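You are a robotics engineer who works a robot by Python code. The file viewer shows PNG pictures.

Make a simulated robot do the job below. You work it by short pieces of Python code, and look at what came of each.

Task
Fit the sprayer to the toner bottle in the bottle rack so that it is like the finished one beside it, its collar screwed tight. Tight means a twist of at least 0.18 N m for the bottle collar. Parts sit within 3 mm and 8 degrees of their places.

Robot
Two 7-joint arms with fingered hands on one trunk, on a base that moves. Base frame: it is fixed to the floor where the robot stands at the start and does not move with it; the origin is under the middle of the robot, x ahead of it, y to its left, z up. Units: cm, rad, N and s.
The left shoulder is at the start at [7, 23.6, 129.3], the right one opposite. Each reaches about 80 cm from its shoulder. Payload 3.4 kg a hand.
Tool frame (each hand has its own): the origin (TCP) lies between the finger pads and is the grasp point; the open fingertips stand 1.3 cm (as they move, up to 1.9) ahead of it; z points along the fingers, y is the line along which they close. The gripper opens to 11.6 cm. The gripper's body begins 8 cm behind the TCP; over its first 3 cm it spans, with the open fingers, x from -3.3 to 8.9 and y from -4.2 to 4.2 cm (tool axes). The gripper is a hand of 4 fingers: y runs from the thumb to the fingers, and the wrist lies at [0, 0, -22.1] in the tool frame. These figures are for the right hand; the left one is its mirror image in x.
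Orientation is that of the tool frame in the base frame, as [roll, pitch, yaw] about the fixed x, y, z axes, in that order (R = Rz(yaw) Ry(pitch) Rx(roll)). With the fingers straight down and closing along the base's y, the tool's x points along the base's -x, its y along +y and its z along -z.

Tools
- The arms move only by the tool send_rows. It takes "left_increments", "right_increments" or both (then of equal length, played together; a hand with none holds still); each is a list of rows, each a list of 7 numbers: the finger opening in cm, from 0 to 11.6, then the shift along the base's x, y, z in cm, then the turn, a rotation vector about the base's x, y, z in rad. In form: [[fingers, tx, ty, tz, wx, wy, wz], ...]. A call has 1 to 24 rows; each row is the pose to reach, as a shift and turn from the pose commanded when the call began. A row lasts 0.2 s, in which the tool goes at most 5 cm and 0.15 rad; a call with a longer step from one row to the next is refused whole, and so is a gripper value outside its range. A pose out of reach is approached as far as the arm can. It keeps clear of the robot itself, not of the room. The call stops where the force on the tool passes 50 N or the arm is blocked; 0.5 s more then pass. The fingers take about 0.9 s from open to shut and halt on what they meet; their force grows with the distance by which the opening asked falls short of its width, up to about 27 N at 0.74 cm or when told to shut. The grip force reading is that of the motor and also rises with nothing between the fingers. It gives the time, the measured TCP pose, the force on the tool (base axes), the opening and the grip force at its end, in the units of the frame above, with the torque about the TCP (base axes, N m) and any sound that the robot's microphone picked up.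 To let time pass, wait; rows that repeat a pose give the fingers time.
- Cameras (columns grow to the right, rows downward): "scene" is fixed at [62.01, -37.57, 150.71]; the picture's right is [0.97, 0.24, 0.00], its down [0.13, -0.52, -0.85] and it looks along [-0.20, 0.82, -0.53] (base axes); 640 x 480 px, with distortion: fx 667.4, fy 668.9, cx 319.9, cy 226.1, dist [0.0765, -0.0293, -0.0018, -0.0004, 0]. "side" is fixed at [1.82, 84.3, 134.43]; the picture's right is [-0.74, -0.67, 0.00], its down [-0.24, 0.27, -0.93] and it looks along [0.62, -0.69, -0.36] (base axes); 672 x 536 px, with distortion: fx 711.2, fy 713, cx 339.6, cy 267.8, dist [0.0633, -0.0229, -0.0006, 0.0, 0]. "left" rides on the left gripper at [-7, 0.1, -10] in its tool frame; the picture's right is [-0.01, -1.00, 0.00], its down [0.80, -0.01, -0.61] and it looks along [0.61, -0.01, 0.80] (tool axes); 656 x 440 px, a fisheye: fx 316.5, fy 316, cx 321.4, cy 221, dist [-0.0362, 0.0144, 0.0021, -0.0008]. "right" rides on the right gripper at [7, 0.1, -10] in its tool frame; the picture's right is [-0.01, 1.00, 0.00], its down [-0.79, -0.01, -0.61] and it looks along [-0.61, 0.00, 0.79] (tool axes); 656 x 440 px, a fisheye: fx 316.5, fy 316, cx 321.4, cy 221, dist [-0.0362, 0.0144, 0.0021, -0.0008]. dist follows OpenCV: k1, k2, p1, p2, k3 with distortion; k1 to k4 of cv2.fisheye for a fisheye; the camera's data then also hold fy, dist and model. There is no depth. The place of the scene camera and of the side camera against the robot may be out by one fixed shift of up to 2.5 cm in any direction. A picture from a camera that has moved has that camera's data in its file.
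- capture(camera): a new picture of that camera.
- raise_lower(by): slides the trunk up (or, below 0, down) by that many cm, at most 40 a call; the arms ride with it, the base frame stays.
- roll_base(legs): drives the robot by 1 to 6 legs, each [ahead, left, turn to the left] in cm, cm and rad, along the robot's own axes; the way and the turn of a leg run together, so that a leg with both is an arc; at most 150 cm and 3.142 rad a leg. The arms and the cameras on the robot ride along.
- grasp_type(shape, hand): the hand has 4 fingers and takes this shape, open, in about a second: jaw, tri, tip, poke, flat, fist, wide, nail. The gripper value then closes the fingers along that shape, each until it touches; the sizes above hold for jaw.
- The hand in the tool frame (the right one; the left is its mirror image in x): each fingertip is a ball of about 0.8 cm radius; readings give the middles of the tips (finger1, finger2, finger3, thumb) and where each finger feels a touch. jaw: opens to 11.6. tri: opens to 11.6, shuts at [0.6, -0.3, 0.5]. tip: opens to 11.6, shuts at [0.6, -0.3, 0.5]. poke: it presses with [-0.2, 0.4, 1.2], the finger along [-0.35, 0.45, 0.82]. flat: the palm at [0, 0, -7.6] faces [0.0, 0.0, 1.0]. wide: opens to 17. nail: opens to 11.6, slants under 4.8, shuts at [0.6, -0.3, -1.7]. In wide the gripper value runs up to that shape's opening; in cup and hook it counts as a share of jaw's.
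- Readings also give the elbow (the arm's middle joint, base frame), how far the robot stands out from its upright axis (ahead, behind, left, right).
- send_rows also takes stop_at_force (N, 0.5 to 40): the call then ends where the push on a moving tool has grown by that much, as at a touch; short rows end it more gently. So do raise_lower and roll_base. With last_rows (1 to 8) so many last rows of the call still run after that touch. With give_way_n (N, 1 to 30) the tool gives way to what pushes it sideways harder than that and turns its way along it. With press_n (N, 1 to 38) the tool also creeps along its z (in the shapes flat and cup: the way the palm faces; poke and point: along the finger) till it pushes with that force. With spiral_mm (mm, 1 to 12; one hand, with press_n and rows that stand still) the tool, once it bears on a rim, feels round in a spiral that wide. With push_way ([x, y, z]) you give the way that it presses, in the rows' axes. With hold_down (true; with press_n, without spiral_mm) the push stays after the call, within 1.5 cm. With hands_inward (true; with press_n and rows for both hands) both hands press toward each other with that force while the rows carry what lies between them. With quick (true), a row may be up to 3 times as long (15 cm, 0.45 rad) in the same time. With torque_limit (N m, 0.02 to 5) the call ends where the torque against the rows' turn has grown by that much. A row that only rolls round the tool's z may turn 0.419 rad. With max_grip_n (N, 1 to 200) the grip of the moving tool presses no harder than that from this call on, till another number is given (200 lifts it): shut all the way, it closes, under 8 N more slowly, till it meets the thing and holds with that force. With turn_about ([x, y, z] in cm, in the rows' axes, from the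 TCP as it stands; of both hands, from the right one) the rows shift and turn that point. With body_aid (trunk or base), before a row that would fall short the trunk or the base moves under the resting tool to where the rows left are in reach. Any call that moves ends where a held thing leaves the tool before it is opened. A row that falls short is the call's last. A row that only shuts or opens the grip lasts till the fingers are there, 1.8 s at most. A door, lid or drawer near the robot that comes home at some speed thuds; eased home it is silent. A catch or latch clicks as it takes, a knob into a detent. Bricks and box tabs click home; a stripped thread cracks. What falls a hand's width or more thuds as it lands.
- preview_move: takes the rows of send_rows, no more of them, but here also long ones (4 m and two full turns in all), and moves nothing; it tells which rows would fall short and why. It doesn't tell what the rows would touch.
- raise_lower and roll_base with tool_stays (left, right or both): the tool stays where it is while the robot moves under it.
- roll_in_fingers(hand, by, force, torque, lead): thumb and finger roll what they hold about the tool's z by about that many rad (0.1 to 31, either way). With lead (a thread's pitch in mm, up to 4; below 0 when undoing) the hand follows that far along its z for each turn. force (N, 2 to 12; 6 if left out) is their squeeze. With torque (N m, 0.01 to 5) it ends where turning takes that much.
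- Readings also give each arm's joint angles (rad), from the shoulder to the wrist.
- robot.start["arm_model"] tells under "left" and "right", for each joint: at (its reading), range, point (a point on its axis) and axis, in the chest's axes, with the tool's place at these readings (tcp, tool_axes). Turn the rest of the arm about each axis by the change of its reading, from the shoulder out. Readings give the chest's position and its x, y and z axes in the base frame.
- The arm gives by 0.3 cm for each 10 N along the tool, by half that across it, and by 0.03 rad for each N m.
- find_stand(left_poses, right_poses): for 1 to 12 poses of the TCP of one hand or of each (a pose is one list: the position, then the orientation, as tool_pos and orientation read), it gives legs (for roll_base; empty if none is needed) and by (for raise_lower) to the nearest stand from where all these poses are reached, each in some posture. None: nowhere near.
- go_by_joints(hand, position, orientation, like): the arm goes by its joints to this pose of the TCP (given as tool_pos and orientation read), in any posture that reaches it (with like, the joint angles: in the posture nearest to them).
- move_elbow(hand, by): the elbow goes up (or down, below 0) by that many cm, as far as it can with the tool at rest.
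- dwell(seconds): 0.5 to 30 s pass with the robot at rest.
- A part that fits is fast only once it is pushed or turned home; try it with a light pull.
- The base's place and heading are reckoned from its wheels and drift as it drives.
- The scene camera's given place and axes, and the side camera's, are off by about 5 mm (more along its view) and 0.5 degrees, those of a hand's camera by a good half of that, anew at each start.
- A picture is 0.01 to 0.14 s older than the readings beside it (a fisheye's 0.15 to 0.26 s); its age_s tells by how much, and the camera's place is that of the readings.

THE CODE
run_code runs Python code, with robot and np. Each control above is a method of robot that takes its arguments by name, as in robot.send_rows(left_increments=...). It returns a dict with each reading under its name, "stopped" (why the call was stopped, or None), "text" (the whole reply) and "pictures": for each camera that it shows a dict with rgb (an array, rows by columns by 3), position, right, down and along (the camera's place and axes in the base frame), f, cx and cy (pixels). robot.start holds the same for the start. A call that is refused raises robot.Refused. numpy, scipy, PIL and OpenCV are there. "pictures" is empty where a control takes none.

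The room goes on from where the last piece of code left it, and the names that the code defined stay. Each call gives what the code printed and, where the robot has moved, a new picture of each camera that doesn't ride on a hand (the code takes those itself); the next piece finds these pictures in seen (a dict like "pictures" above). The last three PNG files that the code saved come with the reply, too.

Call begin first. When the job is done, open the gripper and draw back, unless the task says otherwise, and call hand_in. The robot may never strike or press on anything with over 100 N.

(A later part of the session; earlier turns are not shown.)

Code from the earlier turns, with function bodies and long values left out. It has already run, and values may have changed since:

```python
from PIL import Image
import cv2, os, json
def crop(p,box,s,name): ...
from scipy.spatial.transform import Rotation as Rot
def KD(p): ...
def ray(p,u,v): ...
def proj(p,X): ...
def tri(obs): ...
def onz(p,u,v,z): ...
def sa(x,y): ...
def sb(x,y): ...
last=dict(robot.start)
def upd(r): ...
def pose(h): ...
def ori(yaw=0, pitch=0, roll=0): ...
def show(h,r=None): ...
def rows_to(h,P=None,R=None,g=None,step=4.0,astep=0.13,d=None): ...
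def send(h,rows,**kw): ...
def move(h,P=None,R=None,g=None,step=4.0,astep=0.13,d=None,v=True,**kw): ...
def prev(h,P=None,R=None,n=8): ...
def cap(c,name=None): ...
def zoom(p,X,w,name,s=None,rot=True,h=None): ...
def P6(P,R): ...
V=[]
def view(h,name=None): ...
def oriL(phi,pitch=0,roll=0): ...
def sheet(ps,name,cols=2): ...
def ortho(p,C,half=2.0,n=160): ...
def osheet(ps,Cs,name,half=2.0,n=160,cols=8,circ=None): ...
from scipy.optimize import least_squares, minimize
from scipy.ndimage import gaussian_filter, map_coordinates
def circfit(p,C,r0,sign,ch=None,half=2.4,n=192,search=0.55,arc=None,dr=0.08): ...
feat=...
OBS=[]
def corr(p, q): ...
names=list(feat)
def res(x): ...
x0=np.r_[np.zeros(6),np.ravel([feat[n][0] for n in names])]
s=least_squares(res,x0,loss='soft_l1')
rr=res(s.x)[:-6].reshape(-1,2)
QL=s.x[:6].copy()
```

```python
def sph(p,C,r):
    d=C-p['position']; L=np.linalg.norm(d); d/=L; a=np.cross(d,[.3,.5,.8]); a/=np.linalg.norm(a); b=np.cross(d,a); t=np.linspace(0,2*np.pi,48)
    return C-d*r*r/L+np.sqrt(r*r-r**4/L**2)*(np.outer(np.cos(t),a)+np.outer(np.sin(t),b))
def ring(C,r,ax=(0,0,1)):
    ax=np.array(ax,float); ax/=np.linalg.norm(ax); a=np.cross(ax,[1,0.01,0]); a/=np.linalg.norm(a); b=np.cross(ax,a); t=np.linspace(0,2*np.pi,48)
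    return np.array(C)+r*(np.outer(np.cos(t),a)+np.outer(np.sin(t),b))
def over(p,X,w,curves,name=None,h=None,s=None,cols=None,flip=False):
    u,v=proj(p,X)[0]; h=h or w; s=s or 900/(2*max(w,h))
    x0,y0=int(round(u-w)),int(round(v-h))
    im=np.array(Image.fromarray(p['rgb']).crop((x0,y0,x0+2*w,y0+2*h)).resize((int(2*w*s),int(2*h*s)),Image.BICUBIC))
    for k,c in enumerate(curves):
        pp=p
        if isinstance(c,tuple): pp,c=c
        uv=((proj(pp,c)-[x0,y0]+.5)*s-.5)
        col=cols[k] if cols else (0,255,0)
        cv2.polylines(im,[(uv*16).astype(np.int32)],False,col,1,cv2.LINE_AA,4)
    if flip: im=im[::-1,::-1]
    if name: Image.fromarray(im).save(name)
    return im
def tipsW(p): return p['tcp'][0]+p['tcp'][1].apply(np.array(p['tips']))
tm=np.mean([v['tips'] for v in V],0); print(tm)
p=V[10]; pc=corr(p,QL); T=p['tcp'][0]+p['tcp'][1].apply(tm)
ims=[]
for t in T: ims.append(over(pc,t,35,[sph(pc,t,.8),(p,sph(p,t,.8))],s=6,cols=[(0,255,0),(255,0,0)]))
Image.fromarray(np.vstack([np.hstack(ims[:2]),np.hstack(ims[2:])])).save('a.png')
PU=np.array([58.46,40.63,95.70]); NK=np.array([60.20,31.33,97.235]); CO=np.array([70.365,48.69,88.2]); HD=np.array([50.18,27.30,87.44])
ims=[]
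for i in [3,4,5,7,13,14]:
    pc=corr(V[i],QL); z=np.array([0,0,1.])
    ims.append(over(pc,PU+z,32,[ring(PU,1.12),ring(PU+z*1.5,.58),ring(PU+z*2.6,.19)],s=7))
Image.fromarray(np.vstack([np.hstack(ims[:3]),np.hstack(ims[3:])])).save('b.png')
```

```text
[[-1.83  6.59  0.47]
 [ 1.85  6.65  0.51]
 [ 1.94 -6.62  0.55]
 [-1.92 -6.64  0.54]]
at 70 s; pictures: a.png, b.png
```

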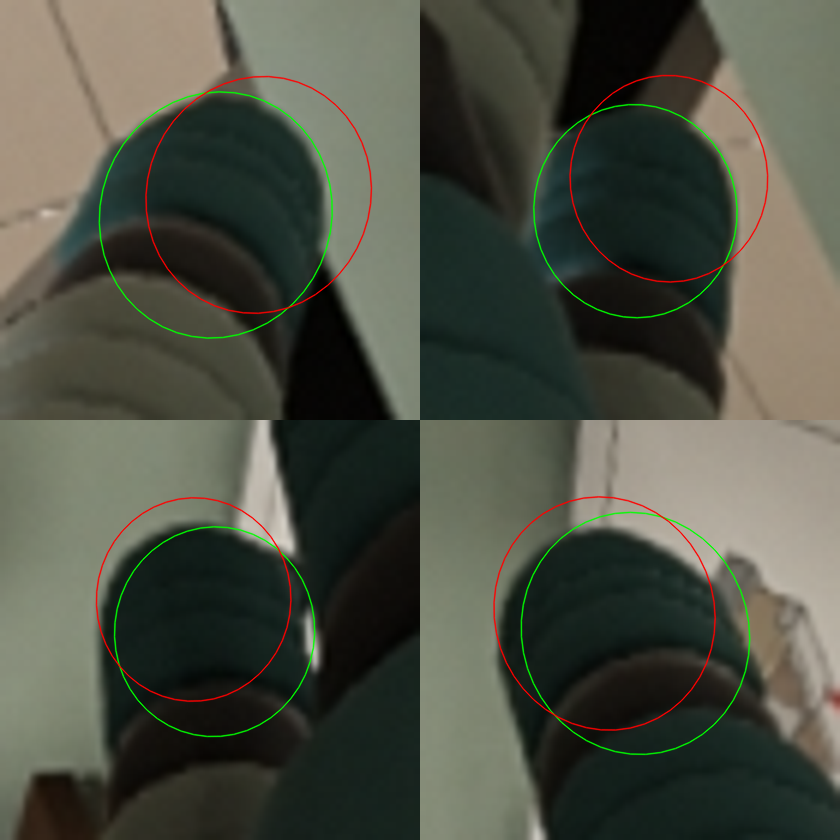

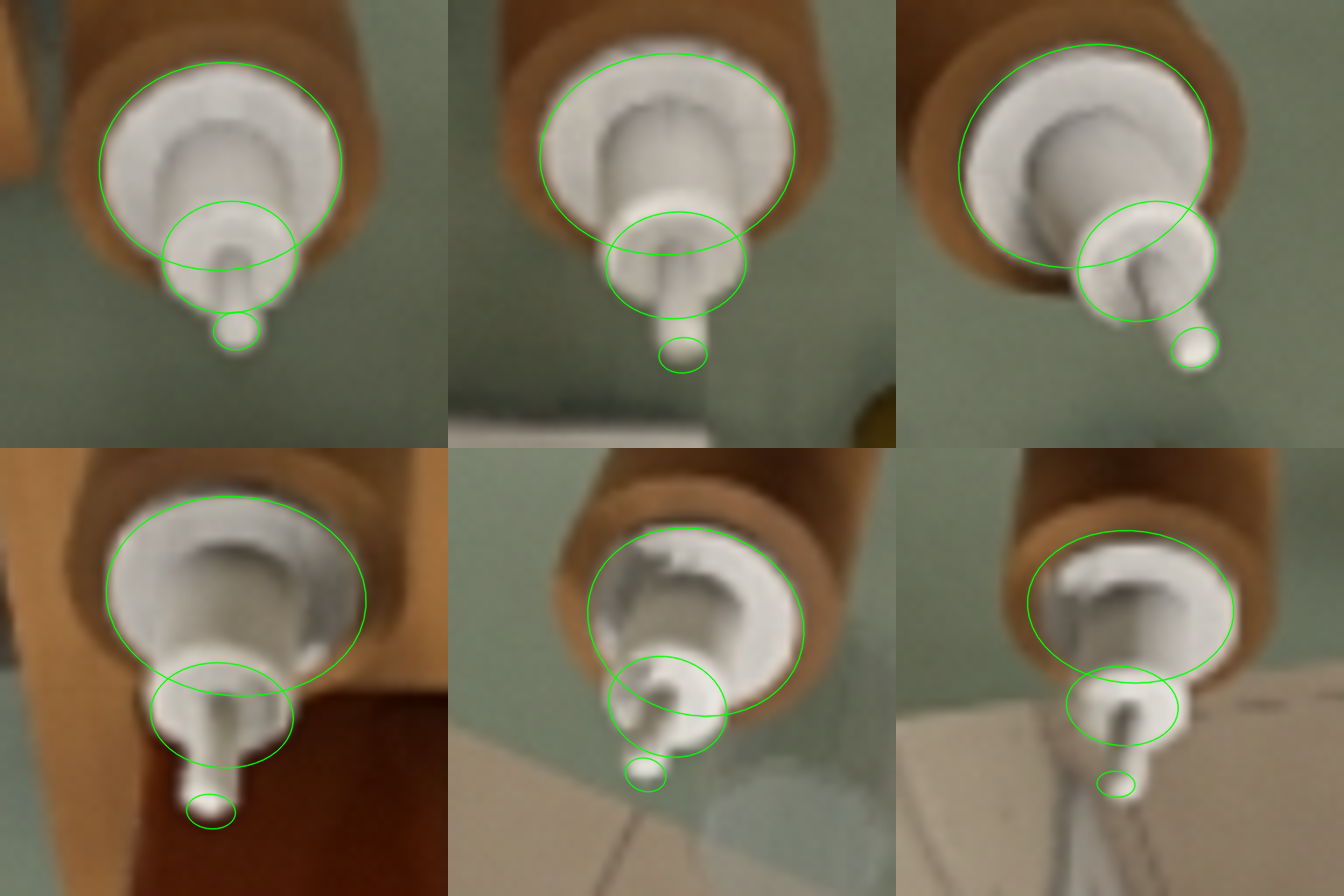

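```python
QL=np.array([0.166,0.02,0.42,*QL[3:]])
def goto(h,P,R,g=None,tol=0.05,it=3,**kw):
    r=move(h,P,R,g,v=False,**kw)
    for k in range(it):
        if r['stopped']: break
        p,rr=pose(h)
        if np.linalg.norm(p-P)<tol and (R*rr.inv()).magnitude()<0.004: break
        if np.linalg.norm(p-P)>1.0: print('SHORT',r['text'][:300]); break
        r=move(h,P,R,g,v=False)
    show(h); return r
PIN=np.array([-1.9,0,0.45])  # pinch point of the camera-side pair, left tool frame
def tcp_for(X,R,pin=PIN): return np.array(X,float)-R.apply(pin)
Rg=oriL(170)
move('left',[58,38,106],oriL(0))
move('left',[59,40,106],oriL(90))
goto('left',tcp_for([PU[0],PU[1],101],Rg),Rg,g=3.6)
p=view('left'); pc=corr(p,QL); z=np.array([0,0,1.]); PU[2]=95.8
print(last['left_fingertips'],last['left_joint angles'])
over(pc,PU+z*2,90,[ring(PU,1.12),ring(PU+z*1.45,.58),ring(PU+z*2.55,.19)]+[sph(pc,t,.8) for t in tipsW(p)],'a.png',s=5)
```

```text
left pos [58.19, 38.06, 105.99] ori [-3.14, 0.004, 3.141] F [0.4, -0.2, 0.2] T [-0.02, 0.03, 0.03] open 11.59 gf 0.0 stop None
left pos [58.83, 40.09, 105.94] ori [3.14, -0.005, -1.574] F [0.9, 0.2, 0.0] T [0.04, 0.01, 0.03] open 11.59 gf 0.0 stop None
left pos [60.37, 40.31, 101.38] ori [3.135, -0.006, -0.177] F [1.2, -0.3, -0.1] T [0.01, 0.04, 0.02] open 3.61 gf 0.1 stop None
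[[-1.93, 2.62, 0.46], [1.78, 2.71, 0.41], [2.05, -2.62, 0.48], [-1.9, -2.62, 0.5]] [0.808, 1.306, -0.958, 2.147, -1.798, 1.552, 2.173]
at 81 s; pictures: scene, side, a.png
```

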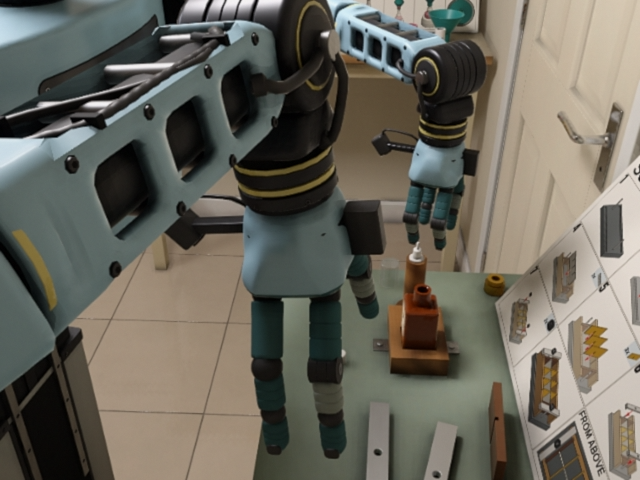

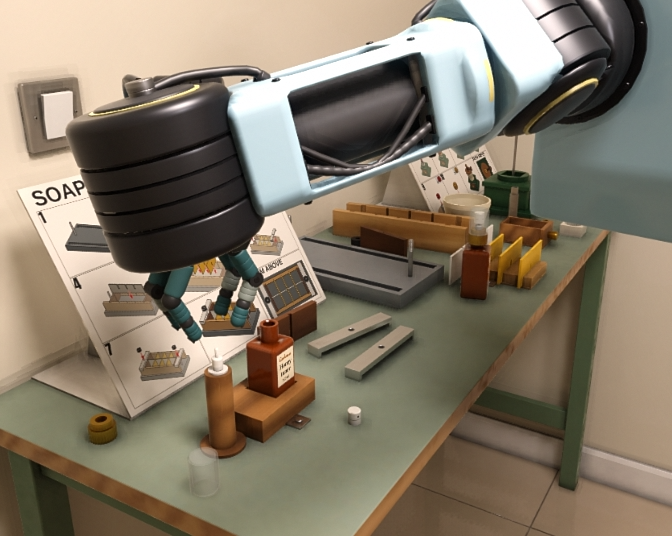

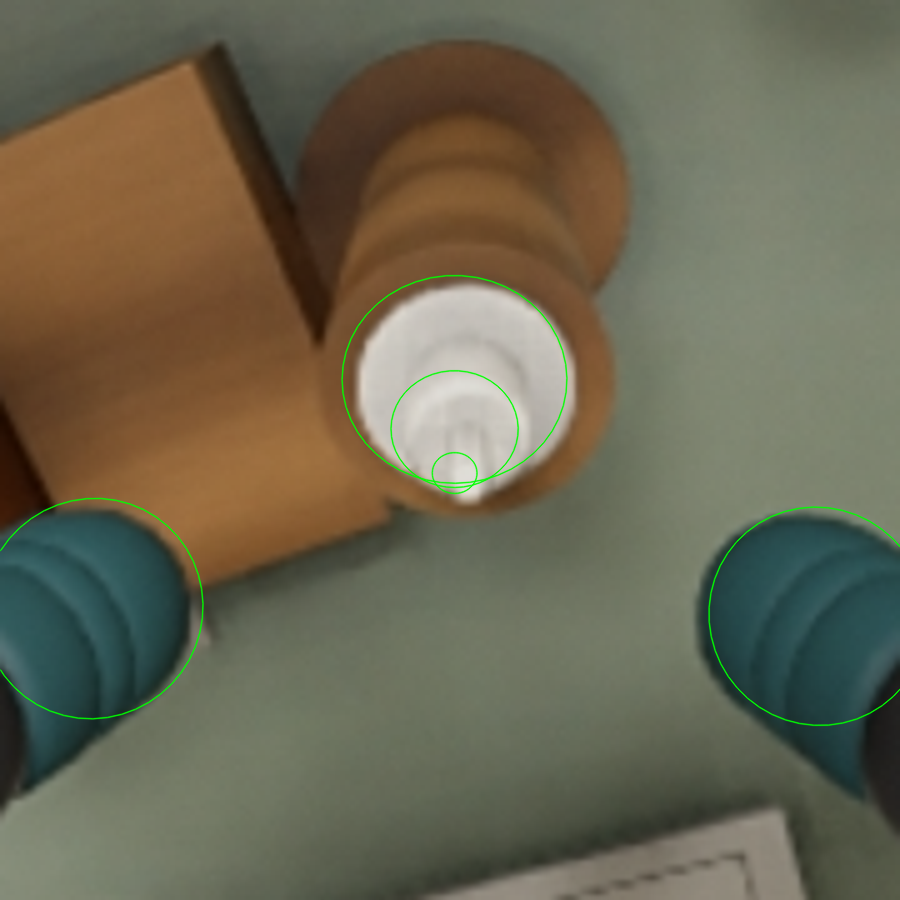

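```python
QL[1]=-0.07
pc=corr(p,QL); X,r,s=circfit(pc,[*PU[:2],95.78],1.1,1,2,arc=(60,280)); print(X,r,s)
PU2=X.copy()
goto('left',tcp_for([PU2[0],PU2[1],96.9],Rg),Rg,g=3.0,step=1.0)
p=view('left'); pc=corr(p,QL)
X,r,s=circfit(pc,[*PU2[:2],95.78],1.1,1,2,arc=(60,280)); print(X,r,s, 'in tool',p['tcp'][1].inv().apply(X-p['tcp'][0]))
print(last['left_fingertips'])
over(pc,PU+z*1,80,[ring(X,1.12),ring(X+z*1.45,.58),ring(X+z*2.55,.19)]+[sph(pc,t,.8) for t in tipsW(p)],'a.png',s=6,h=60)
sc=cap('scene'); sd=cap('side')
crop(sc,(380,205,470,295),10,'b.png'); crop(sd,(160,310,280,410),8,'c.png')
```

```text
[58.568 40.822 95.78 ] 1.0988623239958155 0.9946244938738441
left pos [60.27, 40.47, 97.35] ori [3.14, 0.007, -0.175] F [0.3, 0.7, 0.0] T [0.02, -0.01, 0.02] open 3.0 gf 0.1 stop None
[58.613 40.663 95.78 ] 1.1027305212203307 0.9967554907092893 in tool [-1.654  0.096  1.582]
[[-1.83, 2.33, 0.45], [1.94, 2.33, 0.38], [1.92, -2.23, 0.39], [-1.85, -2.26, 0.55]]
at 85 s; pictures: scene, side, a.png, b.png, c.png
```

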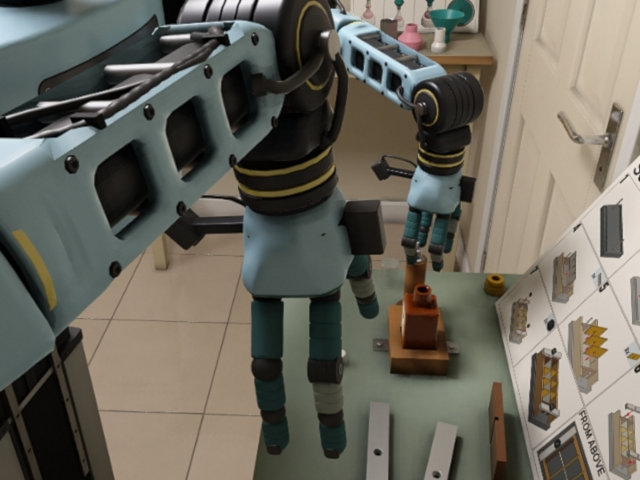

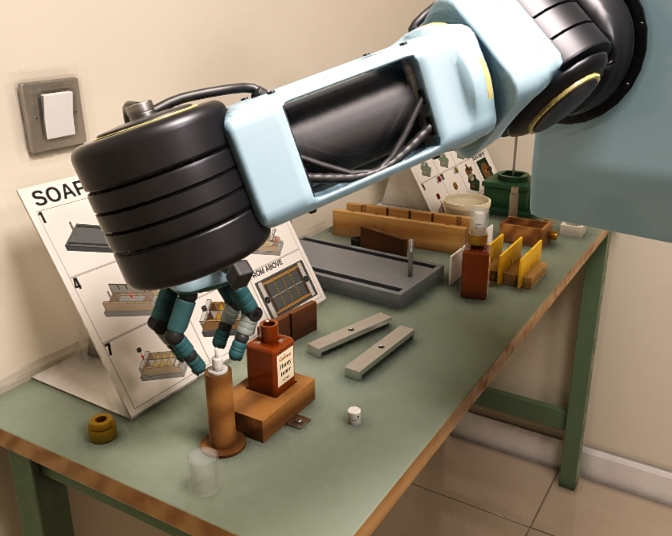

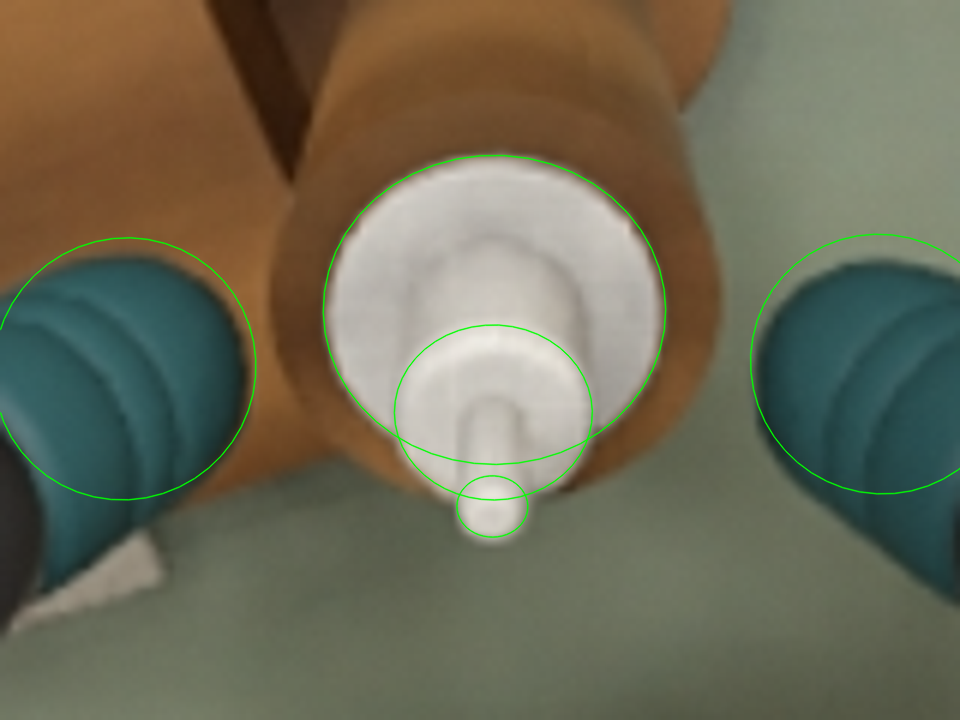

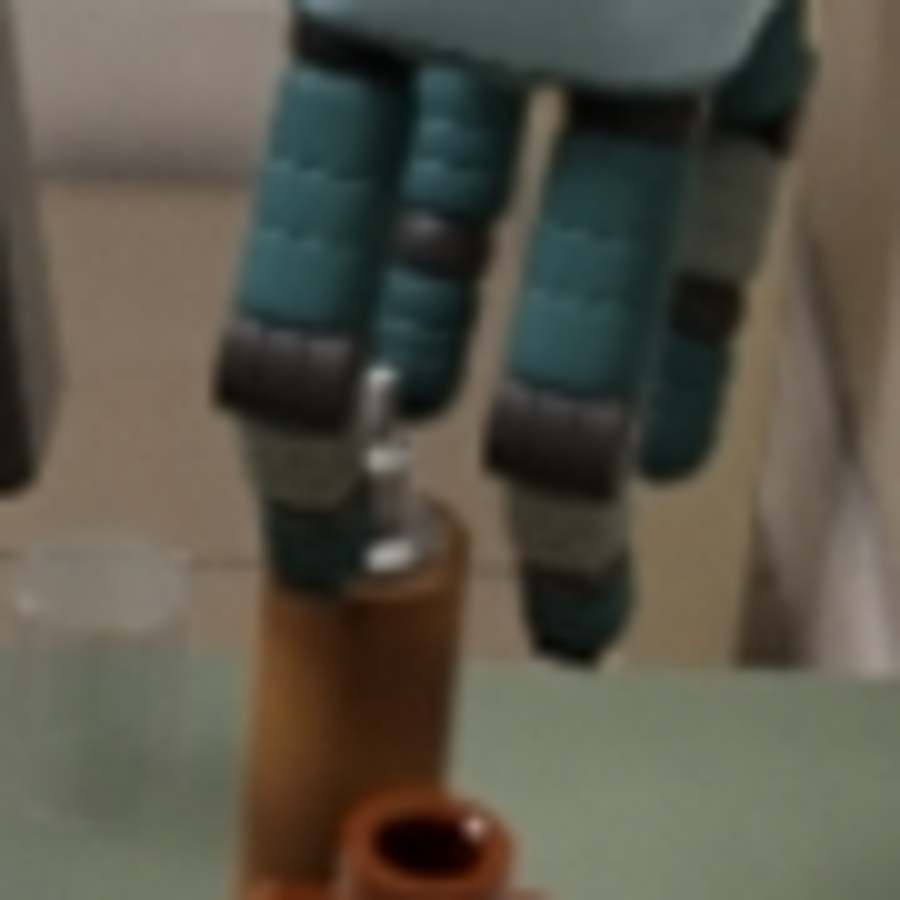

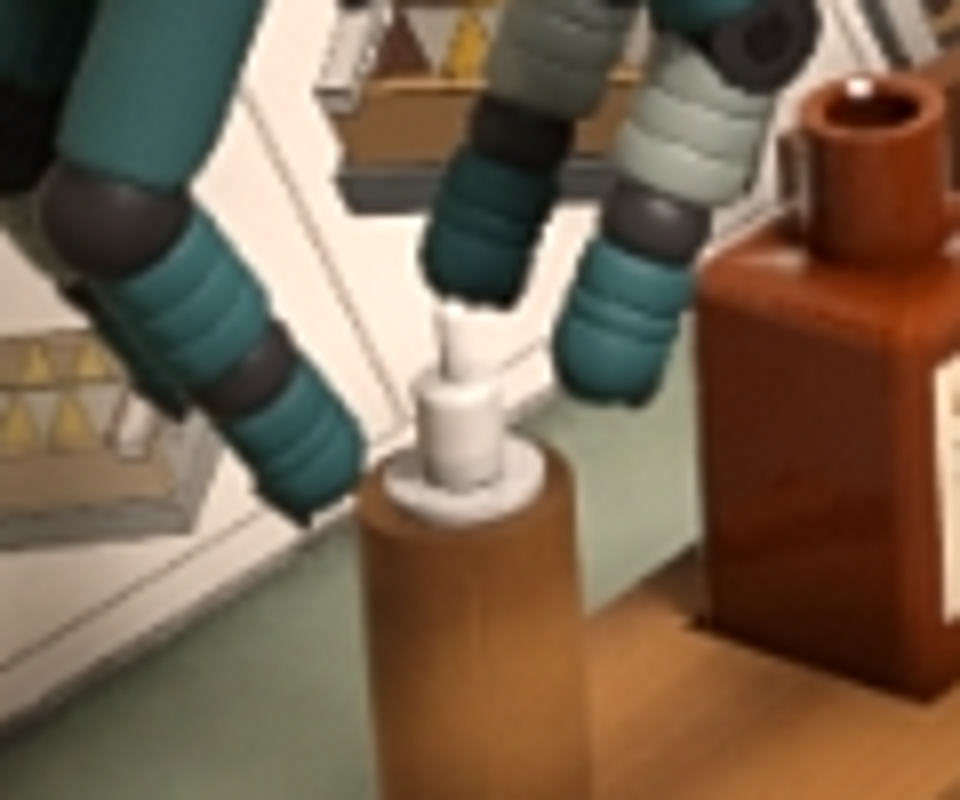

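```python
def intool(p,X): return p['tcp'][1].inv().apply(np.array(X)-p['tcp'][0])
d=pose('left')[1].apply([0.22,0.08,0.12]); move('left',d=d)
p=view('left'); pc=corr(p,QL)
X,r,s=circfit(pc,[*X[:2],95.78],1.1,1,2,arc=(60,280)); print(X,r,s, 'in tool',intool(p,X),p['tcp'][0])
im=over(pc,PU+z*1,80,[ring(X,1.12),ring(X+z*1.45,.58),ring(X+z*1.0,.58)]+[sph(pc,t,.8) for t in tipsW(p)],'a.png',s=6,h=60)
```

```text
left pos [60.56, 40.28, 97.47] ori [3.14, 0.007, -0.175] F [-0.2, 0.0, -0.3] T [-0.03, 0.01, 0.01] open 3.0 gf 0.0 stop None
[58.444 40.721 95.78 ] 1.0830212071543492 0.9965578175610096 in tool [-2.149 -0.069  1.705] [60.56 40.28 97.47]
at 87 s; pictures: scene, side, a.png
```

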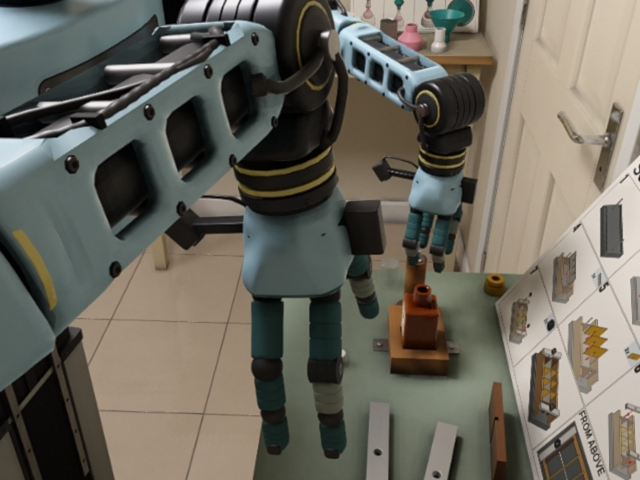

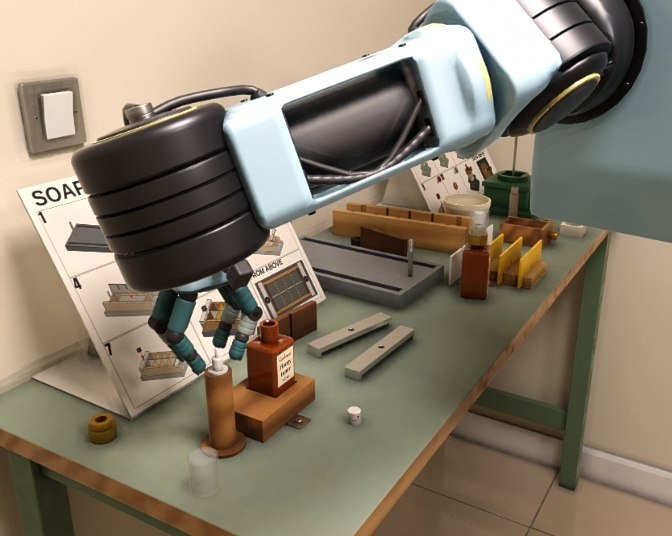

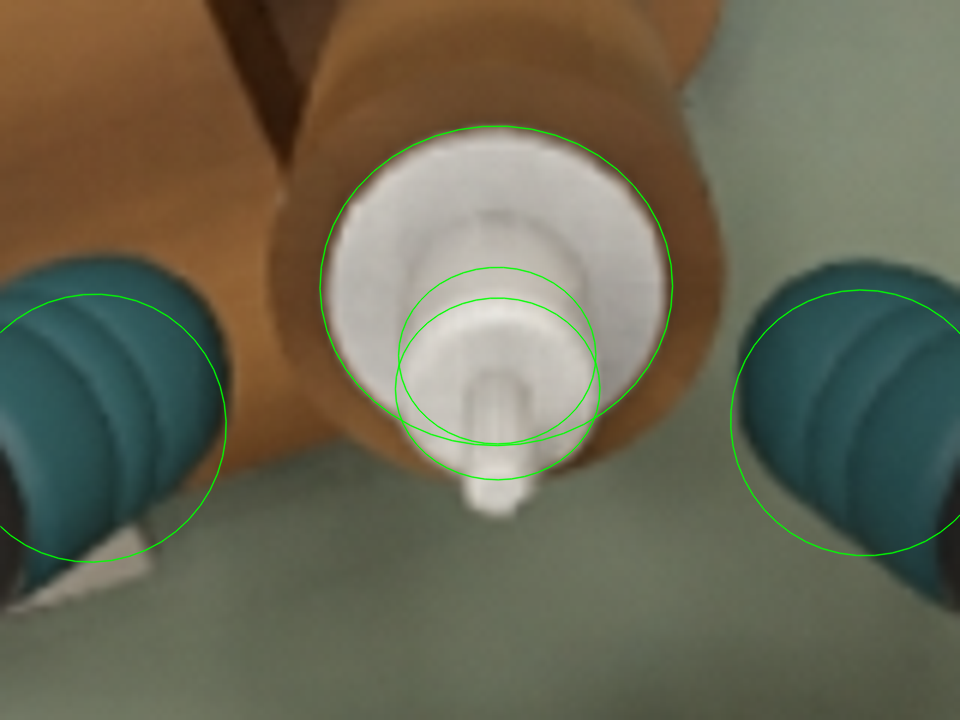

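```python
for v in V:
    Rt=v['tcp'][1].inv()
    print(intool(v,v['position']),Rt.apply(v['right']),Rt.apply(v['along']))
r=robot.capture(camera='left'); print(r.keys()); print(r['text'])
for i in range(3):
    r=robot.dwell(seconds=0.5); q=robot.capture(camera='left')['pictures']['left']; print(r['left_tool_pos'],r['left_orientation'],q['position'],r['left_joint angles'],r['chest position'])
```

```text
[ -6.889  -0.227 -10.14 ] [-0.007 -1.    -0.002] [ 0.606 -0.006  0.795]
[ -6.87    0.267 -10.05 ] [-0.007 -1.     0.002] [ 0.608 -0.003  0.794]
[-7.03   0.274 -9.952] [-0.008 -1.    -0.003] [ 0.605 -0.007  0.796]
[-7.069  0.257 -9.97 ] [-0.012 -1.    -0.   ] [ 0.607 -0.007  0.795]
[ -7.324   0.128 -10.102] [-0.011 -1.    -0.002] [ 0.605 -0.008  0.796]
[-7.106  0.234 -9.95 ] [-0.01  -1.     0.002] [ 0.608 -0.005  0.794]
[-7.071  0.294 -9.945] [-0.011 -1.    -0.001] [ 0.608 -0.007  0.794]
[-6.897  0.251 -9.998] [-0.01 -1.    0.  ] [ 0.607 -0.006  0.795]
[ -6.994   0.205 -10.041] [-0.006 -1.     0.002] [ 0.606 -0.002  0.796]
[ -7.032   0.319 -10.155] [-0.007 -1.     0.004] [ 0.605 -0.001  0.796]
[-6.88   0.194 -9.972] [-0.011 -1.    -0.001] [ 0.607 -0.007  0.795]
[-6.791  0.106 -9.953] [-0.007 -1.    -0.001] [ 0.607 -0.005  0.794]
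[-6.731 -0.107 -9.961] [-0.009 -1.    -0.001] [ 0.606 -0.006  0.796]
[-7.034 -0.154 -9.979] [-0.01  -1.    -0.001] [ 0.606 -0.007  0.795]
[ -7.061  -0.176 -10.085] [-0.008 -1.     0.   ] [ 0.607 -0.004  0.794]
[ -7.028   0.136 -10.062] [-0.01  -1.    -0.002] [ 0.607 -0.007  0.794]
[ -6.951   0.166 -10.211] [-0.007 -1.     0.001] [ 0.607 -0.003  0.794]
[-7.167  0.133 -9.83 ] [-0.008 -1.     0.001] [ 0.608 -0.004  0.794]
dict_keys(['stopped', 'text', 'taken', 'pictures'])
taken
[60.55, 40.26, 97.47] [3.14, 0.007, -0.175] [ 53.54  41.4  107.35] [0.747, 1.264, -1.005, 2.089, -1.878, 1.487, 2.159] [21.98, 10.27, 129.82]
[60.55, 40.26, 97.47] [3.14, 0.007, -0.175] [ 53.54  41.4  107.35] [0.747, 1.264, -1.005, 2.089, -1.878, 1.487, 2.159] [21.98, 10.27, 129.82]
[60.55, 40.26, 97.47] [3.14, 0.007, -0.175] [ 53.54  41.4  107.35] [0.747, 1.264, -1.005, 2.089, -1.878, 1.487, 2.159] [21.98, 10.27, 129.82]
at 88 s; pictures: scene, side
```

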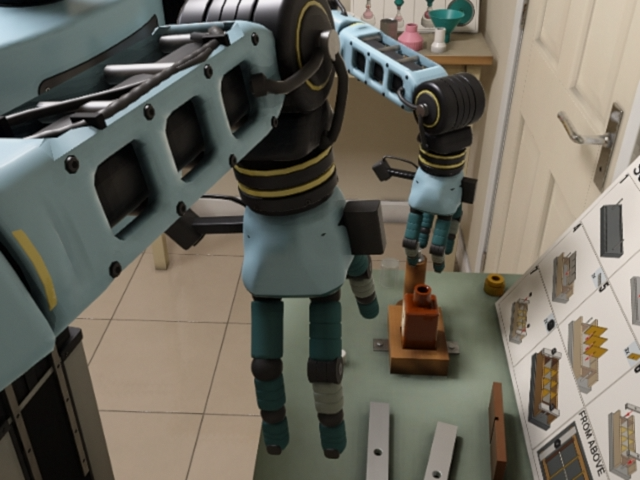

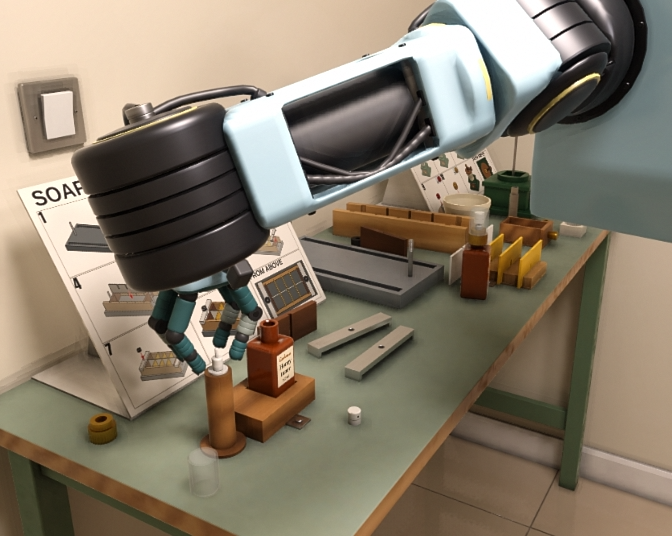

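```python
Ms=np.mean([v['tcp'][1].inv().as_matrix()@np.array([v['right'],v['down'],v['along']]).T for v in V],0); CAMR={'left':Rot.from_matrix(Ms)}; print(CAMR['left'].as_matrix().T)
CAMP={'left':np.array([-7,0.1,-10.]),'right':np.array([7,0.1,-10.])}
def camtcp(p):
    h=p['hand']; R=Rot.from_matrix(np.array([p['right'],p['down'],p['along']]).T)*CAMR[h].inv()
    return np.array(p['position'])-R.apply(CAMP[h]),R
for v in V:
    v.setdefault('tcp_read',v['tcp']); v['tcp']=camtcp(v); print(v['tcp_read'][0]-v['tcp'][0],np.degrees((v['tcp_read'][1]*v['tcp'][1].inv()).as_rotvec()))
def view(h,name=None):
    upd(robot.dwell(seconds=0.5))
    p=robot.capture(camera=h)['pictures'][h]; p['tcp_read']=pose(h); p['hand']=h; p['tips']=last[h+'_fingertips']
    p['tcp']=camtcp(p) if h in CAMR else pose(h)
    V.append(p)
    if name: Image.fromarray(p['rgb']).save(name)
    return p
ims=[]
for p in V[-3:]:
    pc=corr(p,QL); X,r,s=circfit(pc,[*X[:2],95.78],1.1,1,2,arc=(60,280)); print(X,r,s, 'in tool',intool(p,X),p['tcp'][0])
    ims.append(over(pc,PU+z*1,90,[ring(X,1.1),ring(X+z*1.45,.58),ring(X+z*1.0,.58)]+[sph(pc,t,.8) for t in tipsW(p)],s=4,h=50))
Image.fromarray(np.vstack(ims)).save('a.png')
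```

```text
[[-0.009 -1.     0.   ]
 [ 0.795 -0.007 -0.607]
 [ 0.607 -0.005  0.795]]
[ 0.104  0.337 -0.133] [0.111 0.035 0.088]
[ 0.2    0.142 -0.057] [ 0.071 -0.126  0.085]
[0.052 0.153 0.064] [-0.143 -0.127  0.032]
[0.071 0.132 0.031] [-0.025 -0.007 -0.166]
[ 0.352  0.065 -0.017] [-0.058 -0.147 -0.142]
[0.069 0.145 0.064] [ 0.12   0.111 -0.021]
[0.152 0.102 0.02 ] [ 0.038  0.069 -0.148]
[ 0.12   0.126 -0.028] [ 0.028 -0.023 -0.089]
[ 0.108  0.101 -0.032] [ 0.052 -0.149  0.148]
[ 0.106  0.281 -0.078] [ 0.183 -0.193  0.106]
[0.069 0.121 0.027] [ 0.009  0.058 -0.122]
[0.162 0.146 0.041] [ 0.065 -0.007  0.105]
[0.258 0.217 0.048] [ 0.043  0.069 -0.027]
[0.184 0.206 0.023] [ 0.06  -0.024 -0.082]
[ 0.263  0.066 -0.081] [-0.056  0.015  0.068]
[ 0.022  0.007 -0.068] [-0.093  0.064 -0.054]
[-0.043  0.1   -0.217] [0.071 0.036 0.12 ]
[0.159 0.024 0.158] [0.067 0.076 0.07 ]
[58.568 40.821 95.78 ] 1.0971725829767822 0.9946302979966677 in tool [-1.882 -0.226  5.654] [ 60.348  40.303 101.448]
[58.613 40.661 95.78 ] 1.1025258811148198 0.9967517640242091 in tool [-1.714  0.007  1.797] [60.313 40.37  97.567]
[58.446 40.72  95.78 ] 1.083254135118668 0.9965591538339436 in tool [-1.998 -0.118  1.542] [60.401 40.256 97.312]
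at 88 s; pictures: a.png
```

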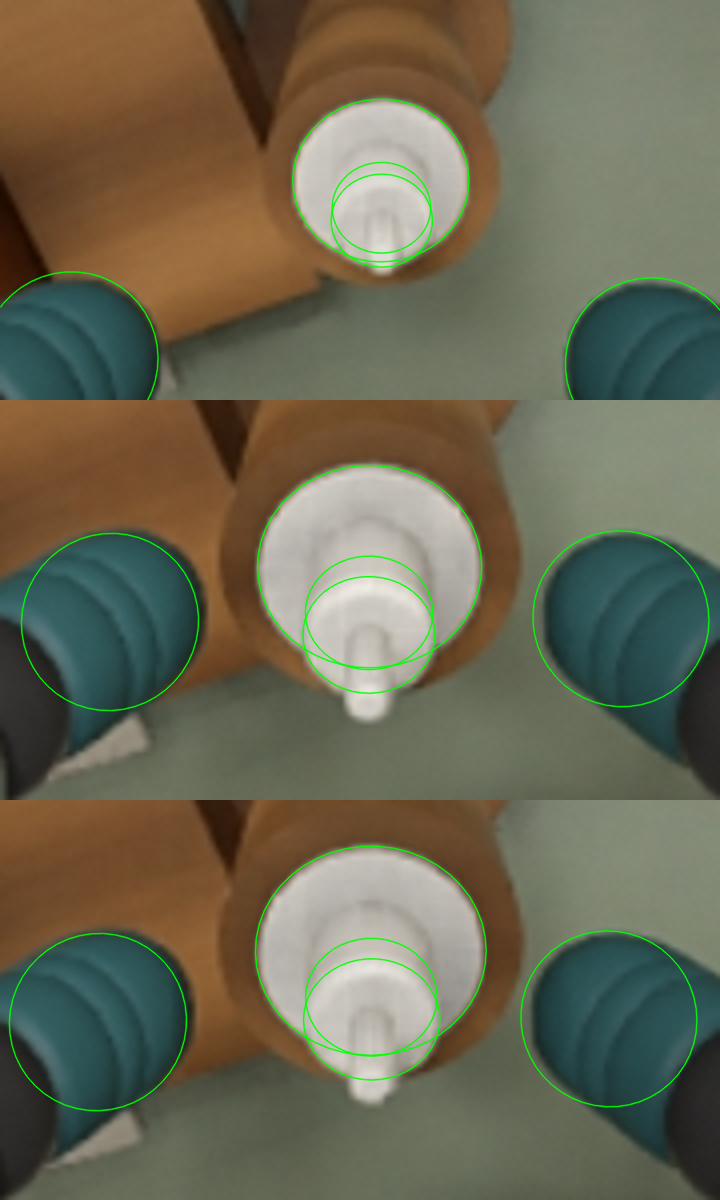

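```python
QL[1]=0.01
r=send('left',[[2.0,0,0,0,0,0,0]]*2,max_grip_n=10)
r=send('left',[[0,0,0,0,0,0,0]]*3,max_grip_n=10); print(r['text'])
p=view('left'); pc=corr(p,QL)
over(pc,PU+z*1,90,[sph(pc,t,.8) for t in tipsW(p)],'a.png',s=5,h=80)
```

```text
clock: 91.0
left_tool_pos: [60.55, 40.28, 97.47]
left_orientation: [3.14, 0.007, -0.175]
left_wrist_force: [0.4, 1.1, -0.6]
left_mean force: [0.25, 0.46, 0.21]
left_wrist_torque: [0.02, 0.0, -0.03]
left_opening: 0.4
left_finger_force: 9.9
left_shape: jaw
left_fingertips: [[-1.93, 1.15, 0.48], [1.86, 0.53, 0.42], [1.86, -0.66, 0.35], [-1.88, -0.95, 0.46]]
left_touch: [[-1.86, 0.69, 0.33], -, -, [-1.92, -0.46, 0.44]]
left_joint angles: [0.747, 1.264, -1.005, 2.089, -1.878, 1.487, 2.159]
left_elbow: [36.94, 59.26, 123.44]
right_tool_pos: [56.08, -5.46, 117.86]
right_orientation: [-3.136, 0.177, -3.132]
right_wrist_force: [-0.4, -1.1, 0.6]
right_mean force: [0.14, -0.01, -0.43]
right_wrist_torque: [0.0, 0.0, 0.01]
right_opening: 11.58
right_finger_force: 0.0
right_shape: jaw
right_fingertips: [[1.94, 6.59, 0.53], [-1.89, 6.63, 0.46], [-1.9, -6.59, 0.51], [1.87, -6.65, 0.54]]
right_joint angles: [2.023, 1.007, -1.618, 2.407, 1.805, -1.59, -0.176]
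right_elbow: [44.0, -35.01, 137.17]
left joints allow a turn about the tool's z of: [5.061, -0.873]
trunk travel left (down, up): [-80.2, 13.8]
robot x, y, heading: [21.6, 10.01, 0.002]
stands out: [44.1, 26.3, 56.1, 51.3]
chest position: [21.99, 10.28, 129.82]
chest axes: [[1.0, 0.0054, -0.0021], [-0.0054, 1.0, -0.0005], [0.0021, 0.0006, 1.0]]
at 92 s; pictures: scene, side, a.png
```

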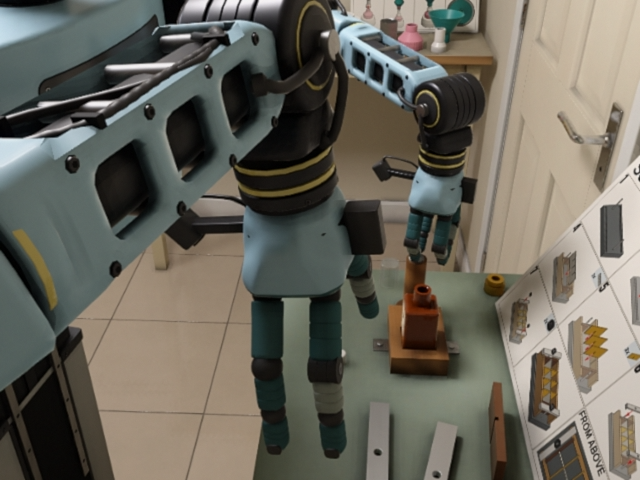

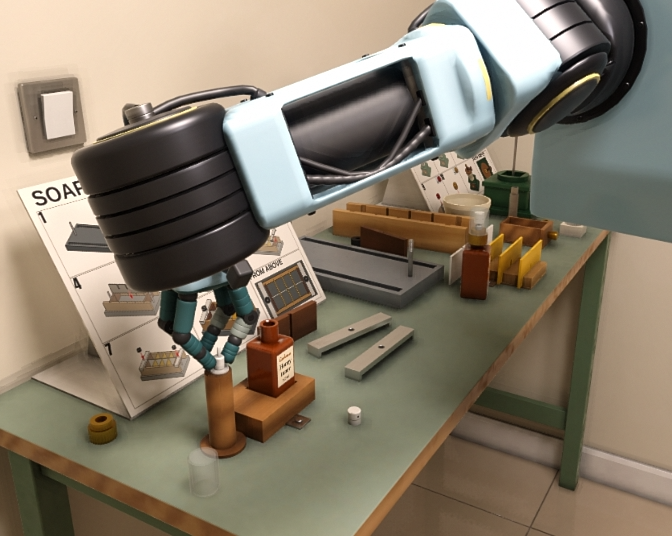

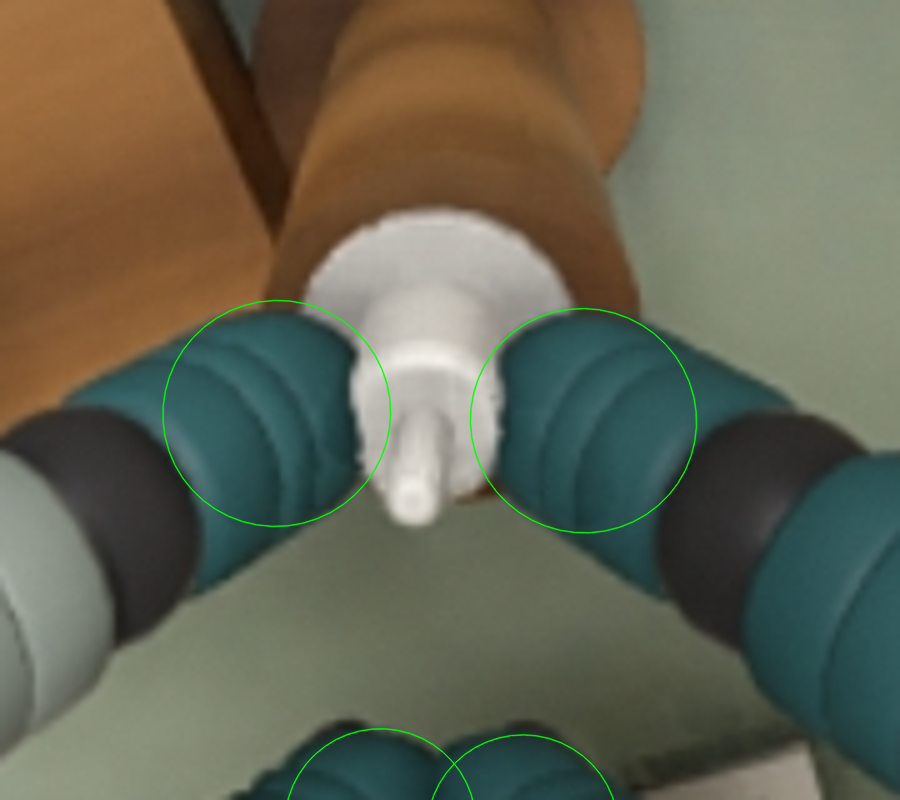

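```python
send('left',[[2.2,0,0,0,0,0,0]]*2)
move('left',d=pose('left')[1].apply([0,-0.15,0]))
p=view('left'); pc=corr(p,QL); X,r,s=circfit(pc,[*X[:2],95.78],1.1,1,2,arc=(100,240)); print(X,r,s, 'in tool',intool(p,X),p['tcp'][0])
i1=over(pc,PU+z*1,90,[sph(pc,t,.8) for t in tipsW(p)],s=5,h=50)
r=send('left',[[0,0,0,0,0,0,0]]*3,max_grip_n=7); print(last['left_fingertips'],last['left_touch'],last['left_mean force'],last['left_finger_force'])
p=view('left'); pc=corr(p,QL)
i2=over(pc,PU+z*1,90,[sph(pc,t,.8) for t in tipsW(p)],s=5,h=50)
Image.fromarray(np.vstack([i1,i2])).save('a.png')
```

```text
left pos [60.67, 40.4, 97.36] ori [3.14, 0.007, -0.175] F [0.0, 0.4, -0.1] T [0.02, 0.03, -0.02] open 2.06 gf 0.0 stop None
[58.352 40.592 95.78 ] 1.0649716390934152 0.9965445246510629 in tool [-2.071  0.207  1.547] [60.439 40.433 97.313]
[[-1.84, 1.16, 0.58], [1.94, 0.61, 0.41], [1.92, -0.56, 0.37], [-1.93, -1.05, 0.39]] [[-1.86, 0.75, 0.45], None, None, [-2.01, -0.55, 0.53]] [0.16, 0.06, 0.15] 6.9
at 96 s; pictures: scene, side, a.png
```

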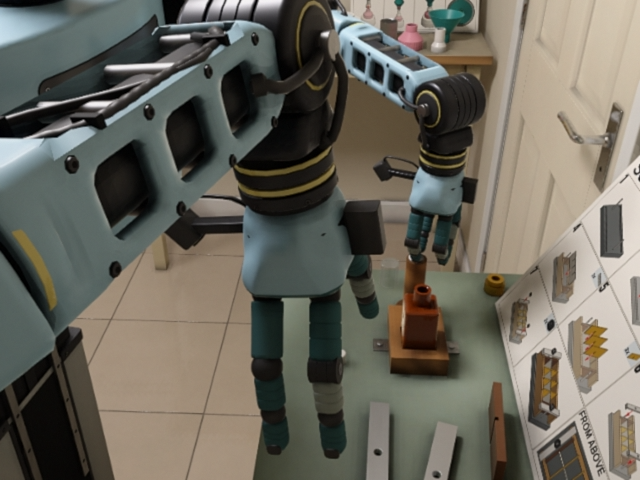

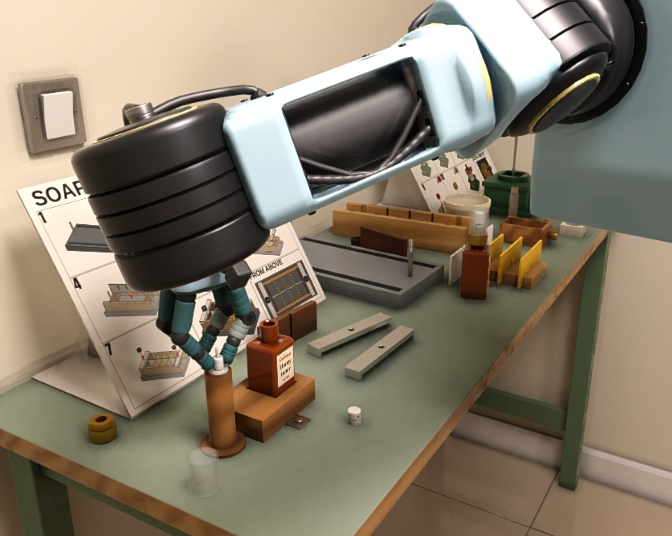

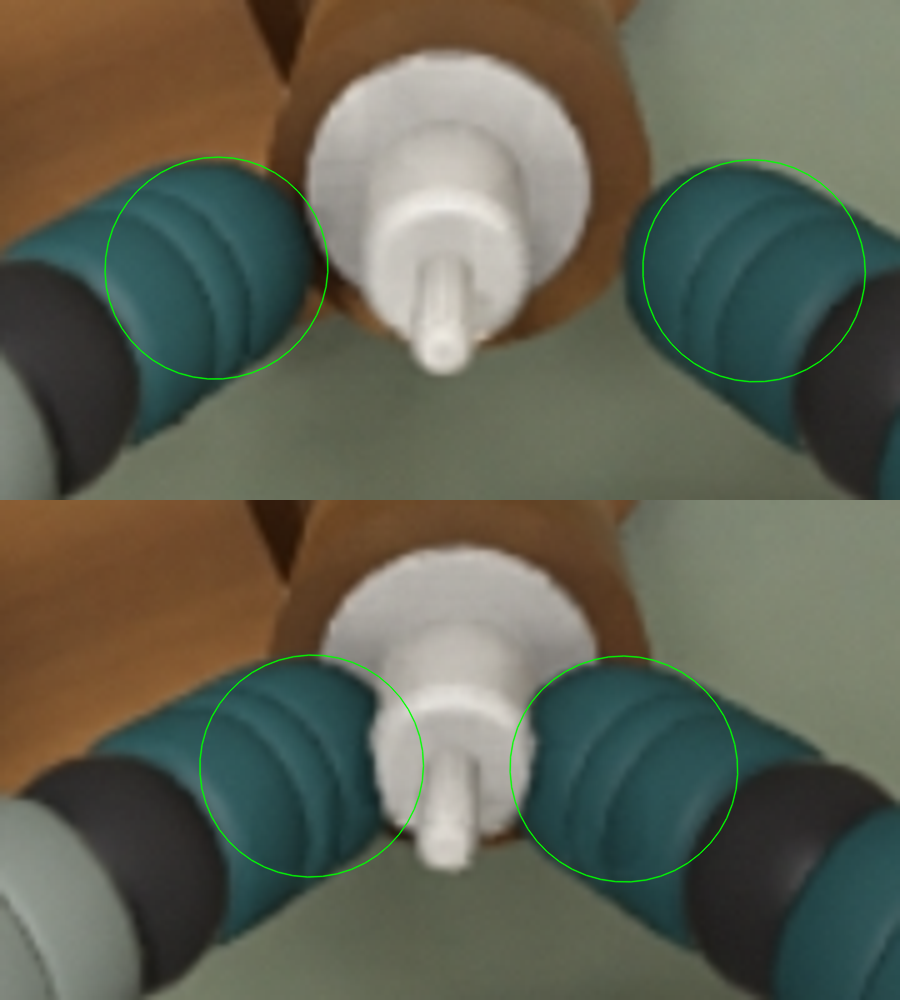

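```python
move('left',d=[0,0,3],step=0.5,stop_at_force=4)
print(last['left_fingertips'],last['left_touch'])
p=view('left'); pc=corr(p,QL)
over(pc,PU+z*3,90,[],'a.png',s=5,h=80)
sd=cap('side'); crop(sd,(160,290,280,470),5,'c.png')
```

```text
left pos [60.51, 40.46, 100.32] ori [3.14, 0.007, -0.175] F [-0.5, -0.1, 0.2] T [0.0, -0.02, -0.01] open 0.46 gf 6.7 stop None
[[-1.84, 1.16, 0.58], [1.94, 0.61, 0.41], [1.92, -0.56, 0.37], [-1.93, -1.05, 0.39]] [[-1.86, 0.72, 0.5], None, None, [-2.0, -0.5, 0.5]]
at 98 s; pictures: scene, side, a.png, c.png
```

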